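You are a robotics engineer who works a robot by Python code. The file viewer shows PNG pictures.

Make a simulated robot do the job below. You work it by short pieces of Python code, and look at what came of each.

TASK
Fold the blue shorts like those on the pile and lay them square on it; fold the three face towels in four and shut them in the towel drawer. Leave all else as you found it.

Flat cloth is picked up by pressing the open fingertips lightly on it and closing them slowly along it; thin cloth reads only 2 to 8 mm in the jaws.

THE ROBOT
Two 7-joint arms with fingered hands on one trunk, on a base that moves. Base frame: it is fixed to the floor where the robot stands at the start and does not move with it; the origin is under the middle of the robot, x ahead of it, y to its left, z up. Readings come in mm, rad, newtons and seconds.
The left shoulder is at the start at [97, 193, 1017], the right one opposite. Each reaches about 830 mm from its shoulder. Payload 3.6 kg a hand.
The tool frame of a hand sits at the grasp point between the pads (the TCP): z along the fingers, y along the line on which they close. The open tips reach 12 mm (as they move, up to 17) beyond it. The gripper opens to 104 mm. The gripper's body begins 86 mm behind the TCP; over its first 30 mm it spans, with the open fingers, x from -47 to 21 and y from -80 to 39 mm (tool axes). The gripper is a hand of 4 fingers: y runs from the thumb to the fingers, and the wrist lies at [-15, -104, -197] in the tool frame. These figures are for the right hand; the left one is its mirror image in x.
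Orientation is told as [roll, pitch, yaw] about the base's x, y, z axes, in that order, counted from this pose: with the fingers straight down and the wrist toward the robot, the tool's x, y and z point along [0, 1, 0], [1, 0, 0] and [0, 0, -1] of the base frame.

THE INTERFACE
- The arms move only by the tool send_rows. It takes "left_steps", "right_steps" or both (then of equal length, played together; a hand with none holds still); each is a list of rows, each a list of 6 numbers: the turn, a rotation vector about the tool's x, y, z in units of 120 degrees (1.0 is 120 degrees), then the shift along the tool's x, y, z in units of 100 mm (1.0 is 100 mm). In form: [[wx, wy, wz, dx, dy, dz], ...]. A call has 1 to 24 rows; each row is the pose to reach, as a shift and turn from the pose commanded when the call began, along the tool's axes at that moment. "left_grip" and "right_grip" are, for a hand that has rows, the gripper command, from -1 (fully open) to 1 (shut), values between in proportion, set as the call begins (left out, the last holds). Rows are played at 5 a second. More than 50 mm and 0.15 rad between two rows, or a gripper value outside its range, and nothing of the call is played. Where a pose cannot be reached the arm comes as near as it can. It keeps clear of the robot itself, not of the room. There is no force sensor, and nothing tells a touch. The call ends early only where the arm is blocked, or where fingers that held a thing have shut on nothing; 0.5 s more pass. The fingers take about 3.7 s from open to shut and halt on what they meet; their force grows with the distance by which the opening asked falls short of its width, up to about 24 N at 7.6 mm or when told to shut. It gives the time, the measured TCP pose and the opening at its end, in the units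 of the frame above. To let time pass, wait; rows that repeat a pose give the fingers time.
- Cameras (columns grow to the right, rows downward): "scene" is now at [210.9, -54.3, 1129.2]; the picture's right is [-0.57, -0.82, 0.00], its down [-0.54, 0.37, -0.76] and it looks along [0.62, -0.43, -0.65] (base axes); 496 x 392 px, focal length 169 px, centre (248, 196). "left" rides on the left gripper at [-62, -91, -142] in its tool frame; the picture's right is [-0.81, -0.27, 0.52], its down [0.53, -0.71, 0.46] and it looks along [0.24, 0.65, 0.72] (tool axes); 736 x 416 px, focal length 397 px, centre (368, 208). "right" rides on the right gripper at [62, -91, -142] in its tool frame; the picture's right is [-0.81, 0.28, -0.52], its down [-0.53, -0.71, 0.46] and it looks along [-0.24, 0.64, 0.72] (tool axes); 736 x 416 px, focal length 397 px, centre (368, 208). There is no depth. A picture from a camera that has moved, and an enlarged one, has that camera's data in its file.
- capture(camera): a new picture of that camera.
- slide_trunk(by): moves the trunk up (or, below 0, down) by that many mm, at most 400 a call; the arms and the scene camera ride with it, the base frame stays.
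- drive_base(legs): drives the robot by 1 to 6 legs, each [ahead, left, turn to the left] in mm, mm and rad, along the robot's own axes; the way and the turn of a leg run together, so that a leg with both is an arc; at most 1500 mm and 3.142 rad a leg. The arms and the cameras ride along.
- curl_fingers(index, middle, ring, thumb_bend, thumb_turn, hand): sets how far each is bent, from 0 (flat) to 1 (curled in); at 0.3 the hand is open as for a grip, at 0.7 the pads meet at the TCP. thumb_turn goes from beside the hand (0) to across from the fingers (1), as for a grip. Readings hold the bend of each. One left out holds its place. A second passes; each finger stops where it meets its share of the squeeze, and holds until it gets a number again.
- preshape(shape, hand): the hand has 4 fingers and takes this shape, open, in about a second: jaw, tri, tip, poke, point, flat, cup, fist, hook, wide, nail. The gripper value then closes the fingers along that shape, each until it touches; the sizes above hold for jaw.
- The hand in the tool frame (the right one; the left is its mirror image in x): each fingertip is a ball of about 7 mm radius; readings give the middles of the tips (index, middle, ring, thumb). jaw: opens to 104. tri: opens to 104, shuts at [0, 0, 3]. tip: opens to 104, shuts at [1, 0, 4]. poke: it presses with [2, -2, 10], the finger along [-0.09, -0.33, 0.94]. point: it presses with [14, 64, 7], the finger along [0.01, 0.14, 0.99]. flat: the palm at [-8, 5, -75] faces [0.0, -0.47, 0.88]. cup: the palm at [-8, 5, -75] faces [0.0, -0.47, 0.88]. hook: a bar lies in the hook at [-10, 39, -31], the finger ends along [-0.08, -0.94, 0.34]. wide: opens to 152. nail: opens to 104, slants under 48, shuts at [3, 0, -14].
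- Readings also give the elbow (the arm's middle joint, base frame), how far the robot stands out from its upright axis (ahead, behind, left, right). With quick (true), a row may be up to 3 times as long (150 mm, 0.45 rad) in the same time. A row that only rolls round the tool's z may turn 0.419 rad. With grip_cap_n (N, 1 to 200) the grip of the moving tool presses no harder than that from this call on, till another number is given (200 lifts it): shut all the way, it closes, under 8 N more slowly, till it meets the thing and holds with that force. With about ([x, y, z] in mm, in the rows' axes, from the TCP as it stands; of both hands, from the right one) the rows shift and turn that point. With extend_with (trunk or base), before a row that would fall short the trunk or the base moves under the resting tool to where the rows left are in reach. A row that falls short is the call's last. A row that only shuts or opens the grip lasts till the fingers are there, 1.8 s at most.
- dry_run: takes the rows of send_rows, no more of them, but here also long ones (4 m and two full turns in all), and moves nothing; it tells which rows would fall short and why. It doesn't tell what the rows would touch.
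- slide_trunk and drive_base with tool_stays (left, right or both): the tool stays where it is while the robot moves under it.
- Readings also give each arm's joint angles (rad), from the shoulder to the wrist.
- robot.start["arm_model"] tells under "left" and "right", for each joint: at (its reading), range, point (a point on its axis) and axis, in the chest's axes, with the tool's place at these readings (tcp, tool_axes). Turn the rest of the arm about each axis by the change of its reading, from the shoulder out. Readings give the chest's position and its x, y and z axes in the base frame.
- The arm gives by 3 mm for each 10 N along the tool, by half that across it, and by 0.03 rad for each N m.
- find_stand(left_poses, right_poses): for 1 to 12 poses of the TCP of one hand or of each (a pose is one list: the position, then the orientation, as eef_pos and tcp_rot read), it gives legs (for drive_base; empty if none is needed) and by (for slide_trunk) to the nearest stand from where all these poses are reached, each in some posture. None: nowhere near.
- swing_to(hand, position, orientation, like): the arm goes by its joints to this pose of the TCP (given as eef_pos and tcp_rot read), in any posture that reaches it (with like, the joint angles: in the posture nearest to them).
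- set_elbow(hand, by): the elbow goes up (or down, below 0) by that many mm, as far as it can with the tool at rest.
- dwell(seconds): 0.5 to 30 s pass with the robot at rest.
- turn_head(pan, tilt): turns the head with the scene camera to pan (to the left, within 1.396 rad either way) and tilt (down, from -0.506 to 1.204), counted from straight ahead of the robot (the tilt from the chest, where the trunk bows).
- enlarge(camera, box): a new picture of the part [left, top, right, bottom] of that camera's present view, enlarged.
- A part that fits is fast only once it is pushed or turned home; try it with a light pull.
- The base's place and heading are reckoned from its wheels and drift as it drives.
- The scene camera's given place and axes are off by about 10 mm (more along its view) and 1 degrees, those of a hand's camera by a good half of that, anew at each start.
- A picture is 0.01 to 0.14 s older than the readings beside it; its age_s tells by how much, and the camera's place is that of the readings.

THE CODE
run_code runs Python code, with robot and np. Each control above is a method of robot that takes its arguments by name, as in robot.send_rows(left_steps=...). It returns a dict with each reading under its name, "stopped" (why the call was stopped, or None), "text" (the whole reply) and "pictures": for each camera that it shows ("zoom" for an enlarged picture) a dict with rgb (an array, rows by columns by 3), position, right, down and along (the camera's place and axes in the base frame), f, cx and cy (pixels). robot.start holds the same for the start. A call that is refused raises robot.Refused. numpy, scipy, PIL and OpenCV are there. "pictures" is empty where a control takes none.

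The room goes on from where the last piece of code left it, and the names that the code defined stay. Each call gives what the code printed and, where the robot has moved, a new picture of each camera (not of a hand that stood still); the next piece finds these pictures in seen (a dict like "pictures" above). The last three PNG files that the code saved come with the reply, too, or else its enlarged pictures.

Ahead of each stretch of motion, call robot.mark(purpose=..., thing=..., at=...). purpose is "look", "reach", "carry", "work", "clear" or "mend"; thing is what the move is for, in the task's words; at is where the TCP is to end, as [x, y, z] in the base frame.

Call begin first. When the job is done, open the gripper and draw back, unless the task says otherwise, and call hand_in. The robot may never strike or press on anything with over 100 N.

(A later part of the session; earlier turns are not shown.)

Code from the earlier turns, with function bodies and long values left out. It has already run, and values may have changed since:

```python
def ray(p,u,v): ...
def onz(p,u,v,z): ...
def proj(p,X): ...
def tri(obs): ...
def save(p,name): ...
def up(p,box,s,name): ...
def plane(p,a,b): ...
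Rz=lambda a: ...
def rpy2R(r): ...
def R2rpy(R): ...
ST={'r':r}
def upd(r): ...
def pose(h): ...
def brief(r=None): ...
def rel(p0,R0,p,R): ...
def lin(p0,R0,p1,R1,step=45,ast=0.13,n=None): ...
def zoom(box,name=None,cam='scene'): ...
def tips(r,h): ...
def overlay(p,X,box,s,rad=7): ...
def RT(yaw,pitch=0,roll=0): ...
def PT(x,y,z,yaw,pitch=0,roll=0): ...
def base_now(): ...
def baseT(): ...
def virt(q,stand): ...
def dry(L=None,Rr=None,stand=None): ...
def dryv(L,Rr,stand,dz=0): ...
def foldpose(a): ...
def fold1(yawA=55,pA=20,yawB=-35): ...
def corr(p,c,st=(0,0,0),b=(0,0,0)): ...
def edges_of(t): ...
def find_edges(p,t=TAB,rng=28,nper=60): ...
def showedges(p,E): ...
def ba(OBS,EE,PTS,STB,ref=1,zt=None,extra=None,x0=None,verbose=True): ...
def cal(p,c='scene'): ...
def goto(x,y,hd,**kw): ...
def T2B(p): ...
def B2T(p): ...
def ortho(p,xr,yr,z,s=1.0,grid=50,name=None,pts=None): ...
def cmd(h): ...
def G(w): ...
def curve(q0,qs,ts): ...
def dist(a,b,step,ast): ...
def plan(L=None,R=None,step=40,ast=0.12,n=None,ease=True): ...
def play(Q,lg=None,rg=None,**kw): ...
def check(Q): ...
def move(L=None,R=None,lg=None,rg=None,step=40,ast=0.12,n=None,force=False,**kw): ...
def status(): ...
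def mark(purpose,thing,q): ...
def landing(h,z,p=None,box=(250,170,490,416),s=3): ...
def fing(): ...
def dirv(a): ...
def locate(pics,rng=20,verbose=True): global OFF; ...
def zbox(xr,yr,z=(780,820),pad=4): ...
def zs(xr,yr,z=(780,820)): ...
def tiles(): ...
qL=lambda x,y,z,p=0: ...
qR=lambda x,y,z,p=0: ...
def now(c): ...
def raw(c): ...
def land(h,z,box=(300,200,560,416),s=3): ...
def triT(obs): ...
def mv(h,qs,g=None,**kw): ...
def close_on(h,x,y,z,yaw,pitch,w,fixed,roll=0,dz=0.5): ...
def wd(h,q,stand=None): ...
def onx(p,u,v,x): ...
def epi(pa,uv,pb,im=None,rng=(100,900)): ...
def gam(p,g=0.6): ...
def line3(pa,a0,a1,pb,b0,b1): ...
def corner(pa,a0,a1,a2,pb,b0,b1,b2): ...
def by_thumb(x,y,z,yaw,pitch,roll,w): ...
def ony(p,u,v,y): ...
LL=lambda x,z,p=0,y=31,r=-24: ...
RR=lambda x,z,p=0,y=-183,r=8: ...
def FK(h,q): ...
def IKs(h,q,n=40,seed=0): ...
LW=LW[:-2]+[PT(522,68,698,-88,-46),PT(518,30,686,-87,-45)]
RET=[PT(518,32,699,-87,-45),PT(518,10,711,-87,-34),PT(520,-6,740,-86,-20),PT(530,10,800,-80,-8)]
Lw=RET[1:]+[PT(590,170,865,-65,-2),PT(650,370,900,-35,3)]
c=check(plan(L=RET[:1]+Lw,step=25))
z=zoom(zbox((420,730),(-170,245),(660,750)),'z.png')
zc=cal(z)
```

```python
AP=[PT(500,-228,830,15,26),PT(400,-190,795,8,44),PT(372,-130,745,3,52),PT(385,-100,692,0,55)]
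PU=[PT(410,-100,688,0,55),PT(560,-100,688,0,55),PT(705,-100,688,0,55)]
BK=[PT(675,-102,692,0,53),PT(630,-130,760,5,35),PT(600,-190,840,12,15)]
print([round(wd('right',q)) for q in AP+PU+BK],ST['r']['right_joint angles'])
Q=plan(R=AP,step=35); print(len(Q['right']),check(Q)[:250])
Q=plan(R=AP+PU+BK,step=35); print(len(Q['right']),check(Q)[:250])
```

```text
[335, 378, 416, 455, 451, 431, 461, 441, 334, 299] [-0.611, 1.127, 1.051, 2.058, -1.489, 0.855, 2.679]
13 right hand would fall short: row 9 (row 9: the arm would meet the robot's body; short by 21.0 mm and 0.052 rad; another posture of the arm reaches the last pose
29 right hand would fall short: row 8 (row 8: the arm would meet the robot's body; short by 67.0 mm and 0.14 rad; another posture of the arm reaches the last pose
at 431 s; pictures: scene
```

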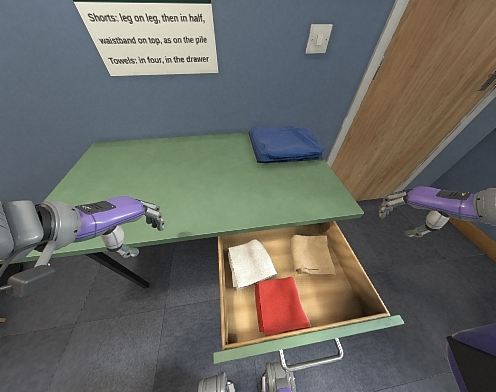

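```python
import itertools
good=[]
for yw,p,yy in [(15,50,-120),(25,50,-120),(15,40,-120),(0,45,-130),(25,60,-120),(10,65,-120)]:
    AP=[PT(505,-225,828,22,p*0.5),PT(412,-195,798,yw+3,p-8),PT(385,yy-25,750,yw,p),PT(392,yy,695,yw,p)]
    PU=[PT(410,yy,688,yw,p),PT(560,yy,688,yw*0.7,max(p,50)),PT(705,yy,688,yw*0.4,max(p,55))]
    c1=check(plan(R=AP,step=35)); c2=check(plan(R=AP+PU,step=35)); print(yw,p,yy,c1[:140],'||',c2[:140])
```

```text
15 50 -120 every row is in reach || every row is in reach
25 50 -120 every row is in reach || every row is in reach
15 40 -120 every row is in reach || every row is in reach
0 45 -130 right hand would fall short: row 9 (row 9: the arm would meet the robot's body; short by 29.0 mm and 0.07 rad; another posture of the arm re || right hand would fall short: row 9 (row 9: the arm would meet the robot's body; short by 32.0 mm and 0.087 rad; another posture of the arm r
25 60 -120 every row is in reach || every row is in reach
10 65 -120 every row is in reach || every row is in reach
at 431 s; pictures: scene
```

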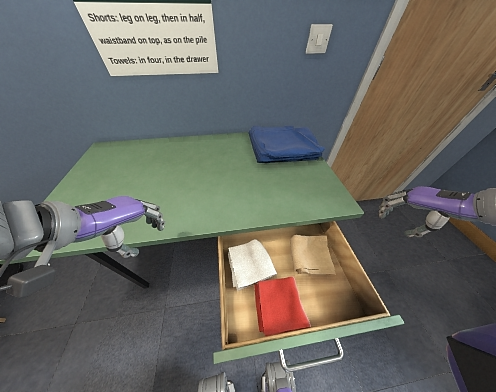

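```python
AP=[PT(505,-225,828,22,27),PT(412,-195,798,18,46),PT(384,-138,750,15,55),PT(392,-112,694,15,55)]
PU=[PT(410,-112,688,15,55),PT(682,-112,688,15,55)]
c=check(plan(R=AP+PU+[PT(704,-112,688,15,55)],step=35)); print(c)
if 'every row' in c:
    mark('reach','towel drawer',PU[0])
    r=mv('right',AP+[PT(404,-112,688,15,55)],G(6),step=30)
    if r is not None and r['stopped'] is None:
        mark('work','towel drawer',PT(704,-112,688,15,55))
        r=mv('right',PU[1:],step=15)
        print(r['right_fingertips'])
z=zoom([205,205,375,290],'z.png')
```

```text
every row is in reach
left: T[649.33 369.41 899.6 ] err[-0.67 -0.59 -0.4 ] w=51.1 tipz[897.03 897.66 900.09 894.37] elbow[ 397.76  683.82 1076.  ]
right: T[ 404.18 -111.52  687.8 ] err[ 0.18  0.48 -0.2 ] w=5.5 tipz[694.12 693.72 695.45 677.04] elbow[ 78.21 -40.36 938.  ]
left: T[649.21 369.47 899.7 ] err[-0.79 -0.53 -0.3 ] w=51.1 tipz[897.13 897.76 900.19 894.47] elbow[ 397.76  683.82 1076.  ]
right: T[ 681.39 -111.94  687.9 ] err[-0.61  0.06 -0.1 ] w=5.2 tipz[694.22 693.82 696.27 677.14] elbow[ 227.34 -125.25  859.  ]
[[6.0, 10.2, 3.6], [-11.7, 10.2, 4.3], [-27.8, 10.4, 0.3], [-0.8, -11.3, 2.6]]
at 439 s; pictures: scene, right, z.png
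```

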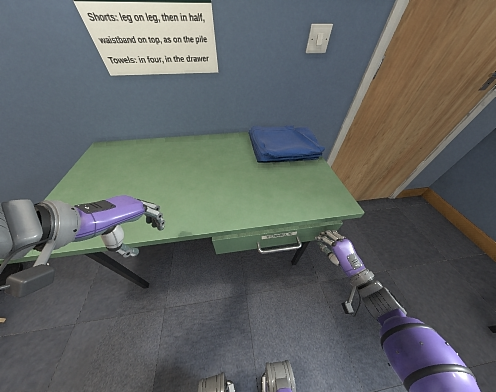

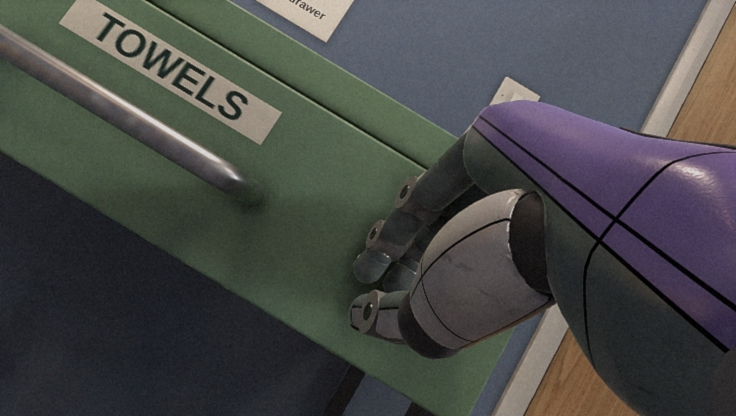

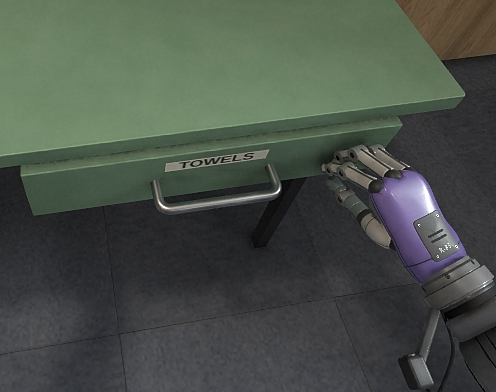

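```python
zc=cal(z); g=716.9-B2T(onz(zc,165,172,720.9))[0]; print('gap',g)
r=mv('right',[PT(701,-112,688,15,55)],n=5)
print(r['right_fingertips'])
d=zoom([205,205,345,275],'d.png')
```

```text
gap 18.81299605191907
left: T[649.11 369.43 899.7 ] err[-0.89 -0.57 -0.3 ] w=51.1 tipz[897.13 897.76 900.19 894.47] elbow[ 397.76  683.82 1076.  ]
right: T[ 699.87 -112.26  688.2 ] err[-1.13 -0.26  0.2 ] w=5.5 tipz[694.51 694.13 695.69 677.44] elbow[ 242.27 -128.43  855.  ]
[[6.0, 10.2, 3.6], [-11.7, 10.2, 4.3], [-27.1, 9.5, 0.6], [-0.8, -11.3, 2.6]]
at 440 s; pictures: scene, right, d.png
```

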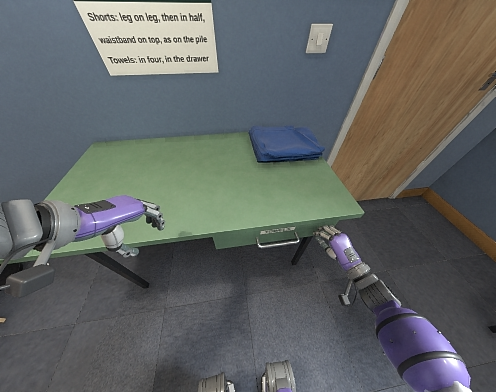

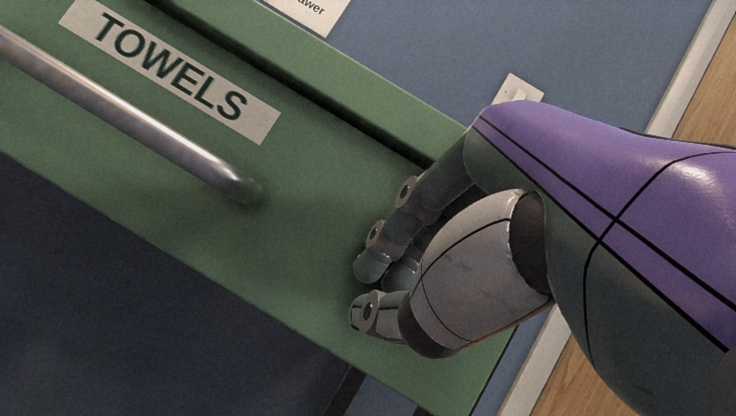

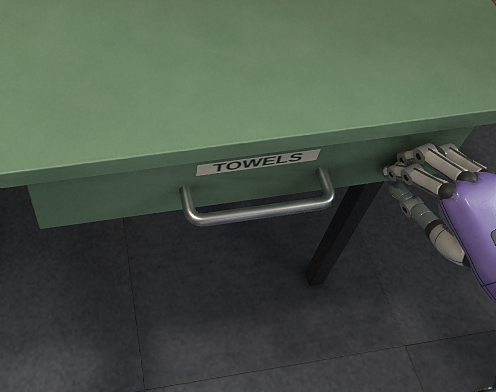

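```python
BK=[PT(672,-116,692,15,54),PT(620,-150,730,17,44),PT(575,-200,790,20,30)]
mark('clear','towel drawer',BK[-1])
Q=plan(R=BK,step=24); c=check(Q); print(c)
if 'every row' in c:
    r=play(Q,rg=G(50))
d=zoom([205,205,345,275],'d.png')
b=zoom(zbox((980,1300),(-260,70),(780,850)),'b.png')
ortho(cal(b),(960,1320),(-290,90),835,s=1.8,name='o.png');
```

```text
every row is in reach
left: T[649.43 369.44 899.5 ] err[-0.57 -0.56 -0.5 ] w=51.1 tipz[896.93 897.56 899.99 894.27] elbow[ 397.76  683.82 1076.  ]
right: T[ 574.79 -200.12  789.3 ] err[-0.21 -0.12 -0.7 ] w=49.4 tipz[801.92 801.71 805.85 770.07] elbow[ 157.93 -258.25 1060.  ]
at 442 s; pictures: scene, right, d.png, b.png, o.png
```

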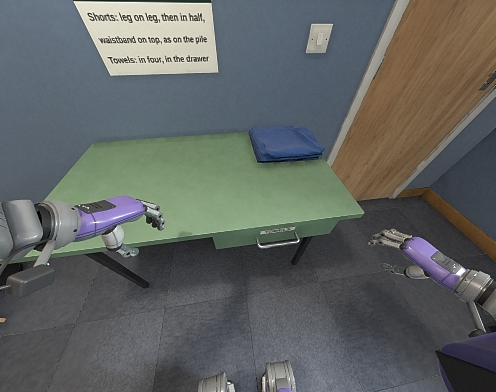

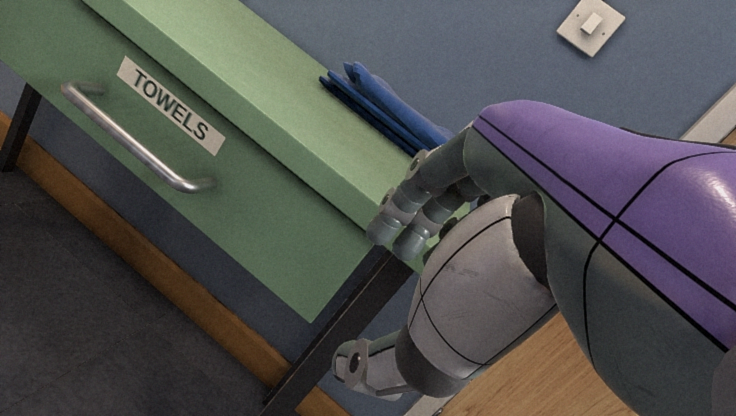

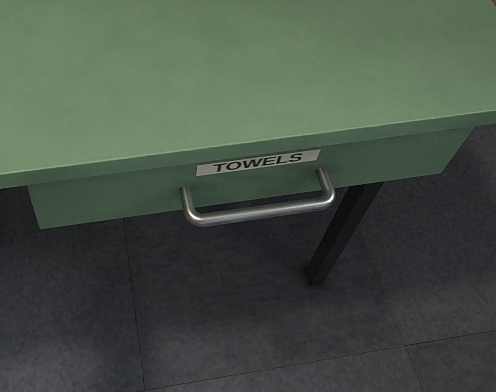

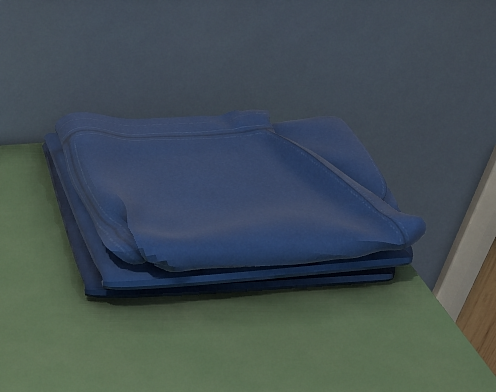

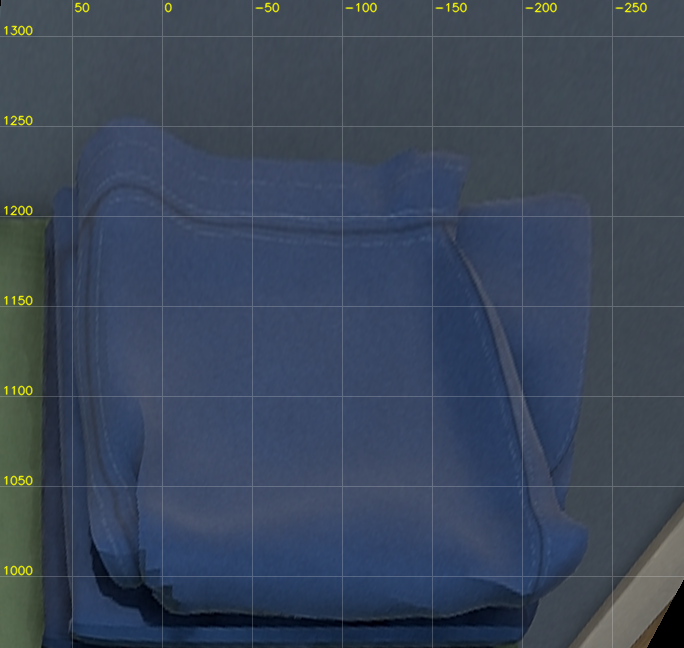

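Request:
hand_in()

```text
Handed in.
```

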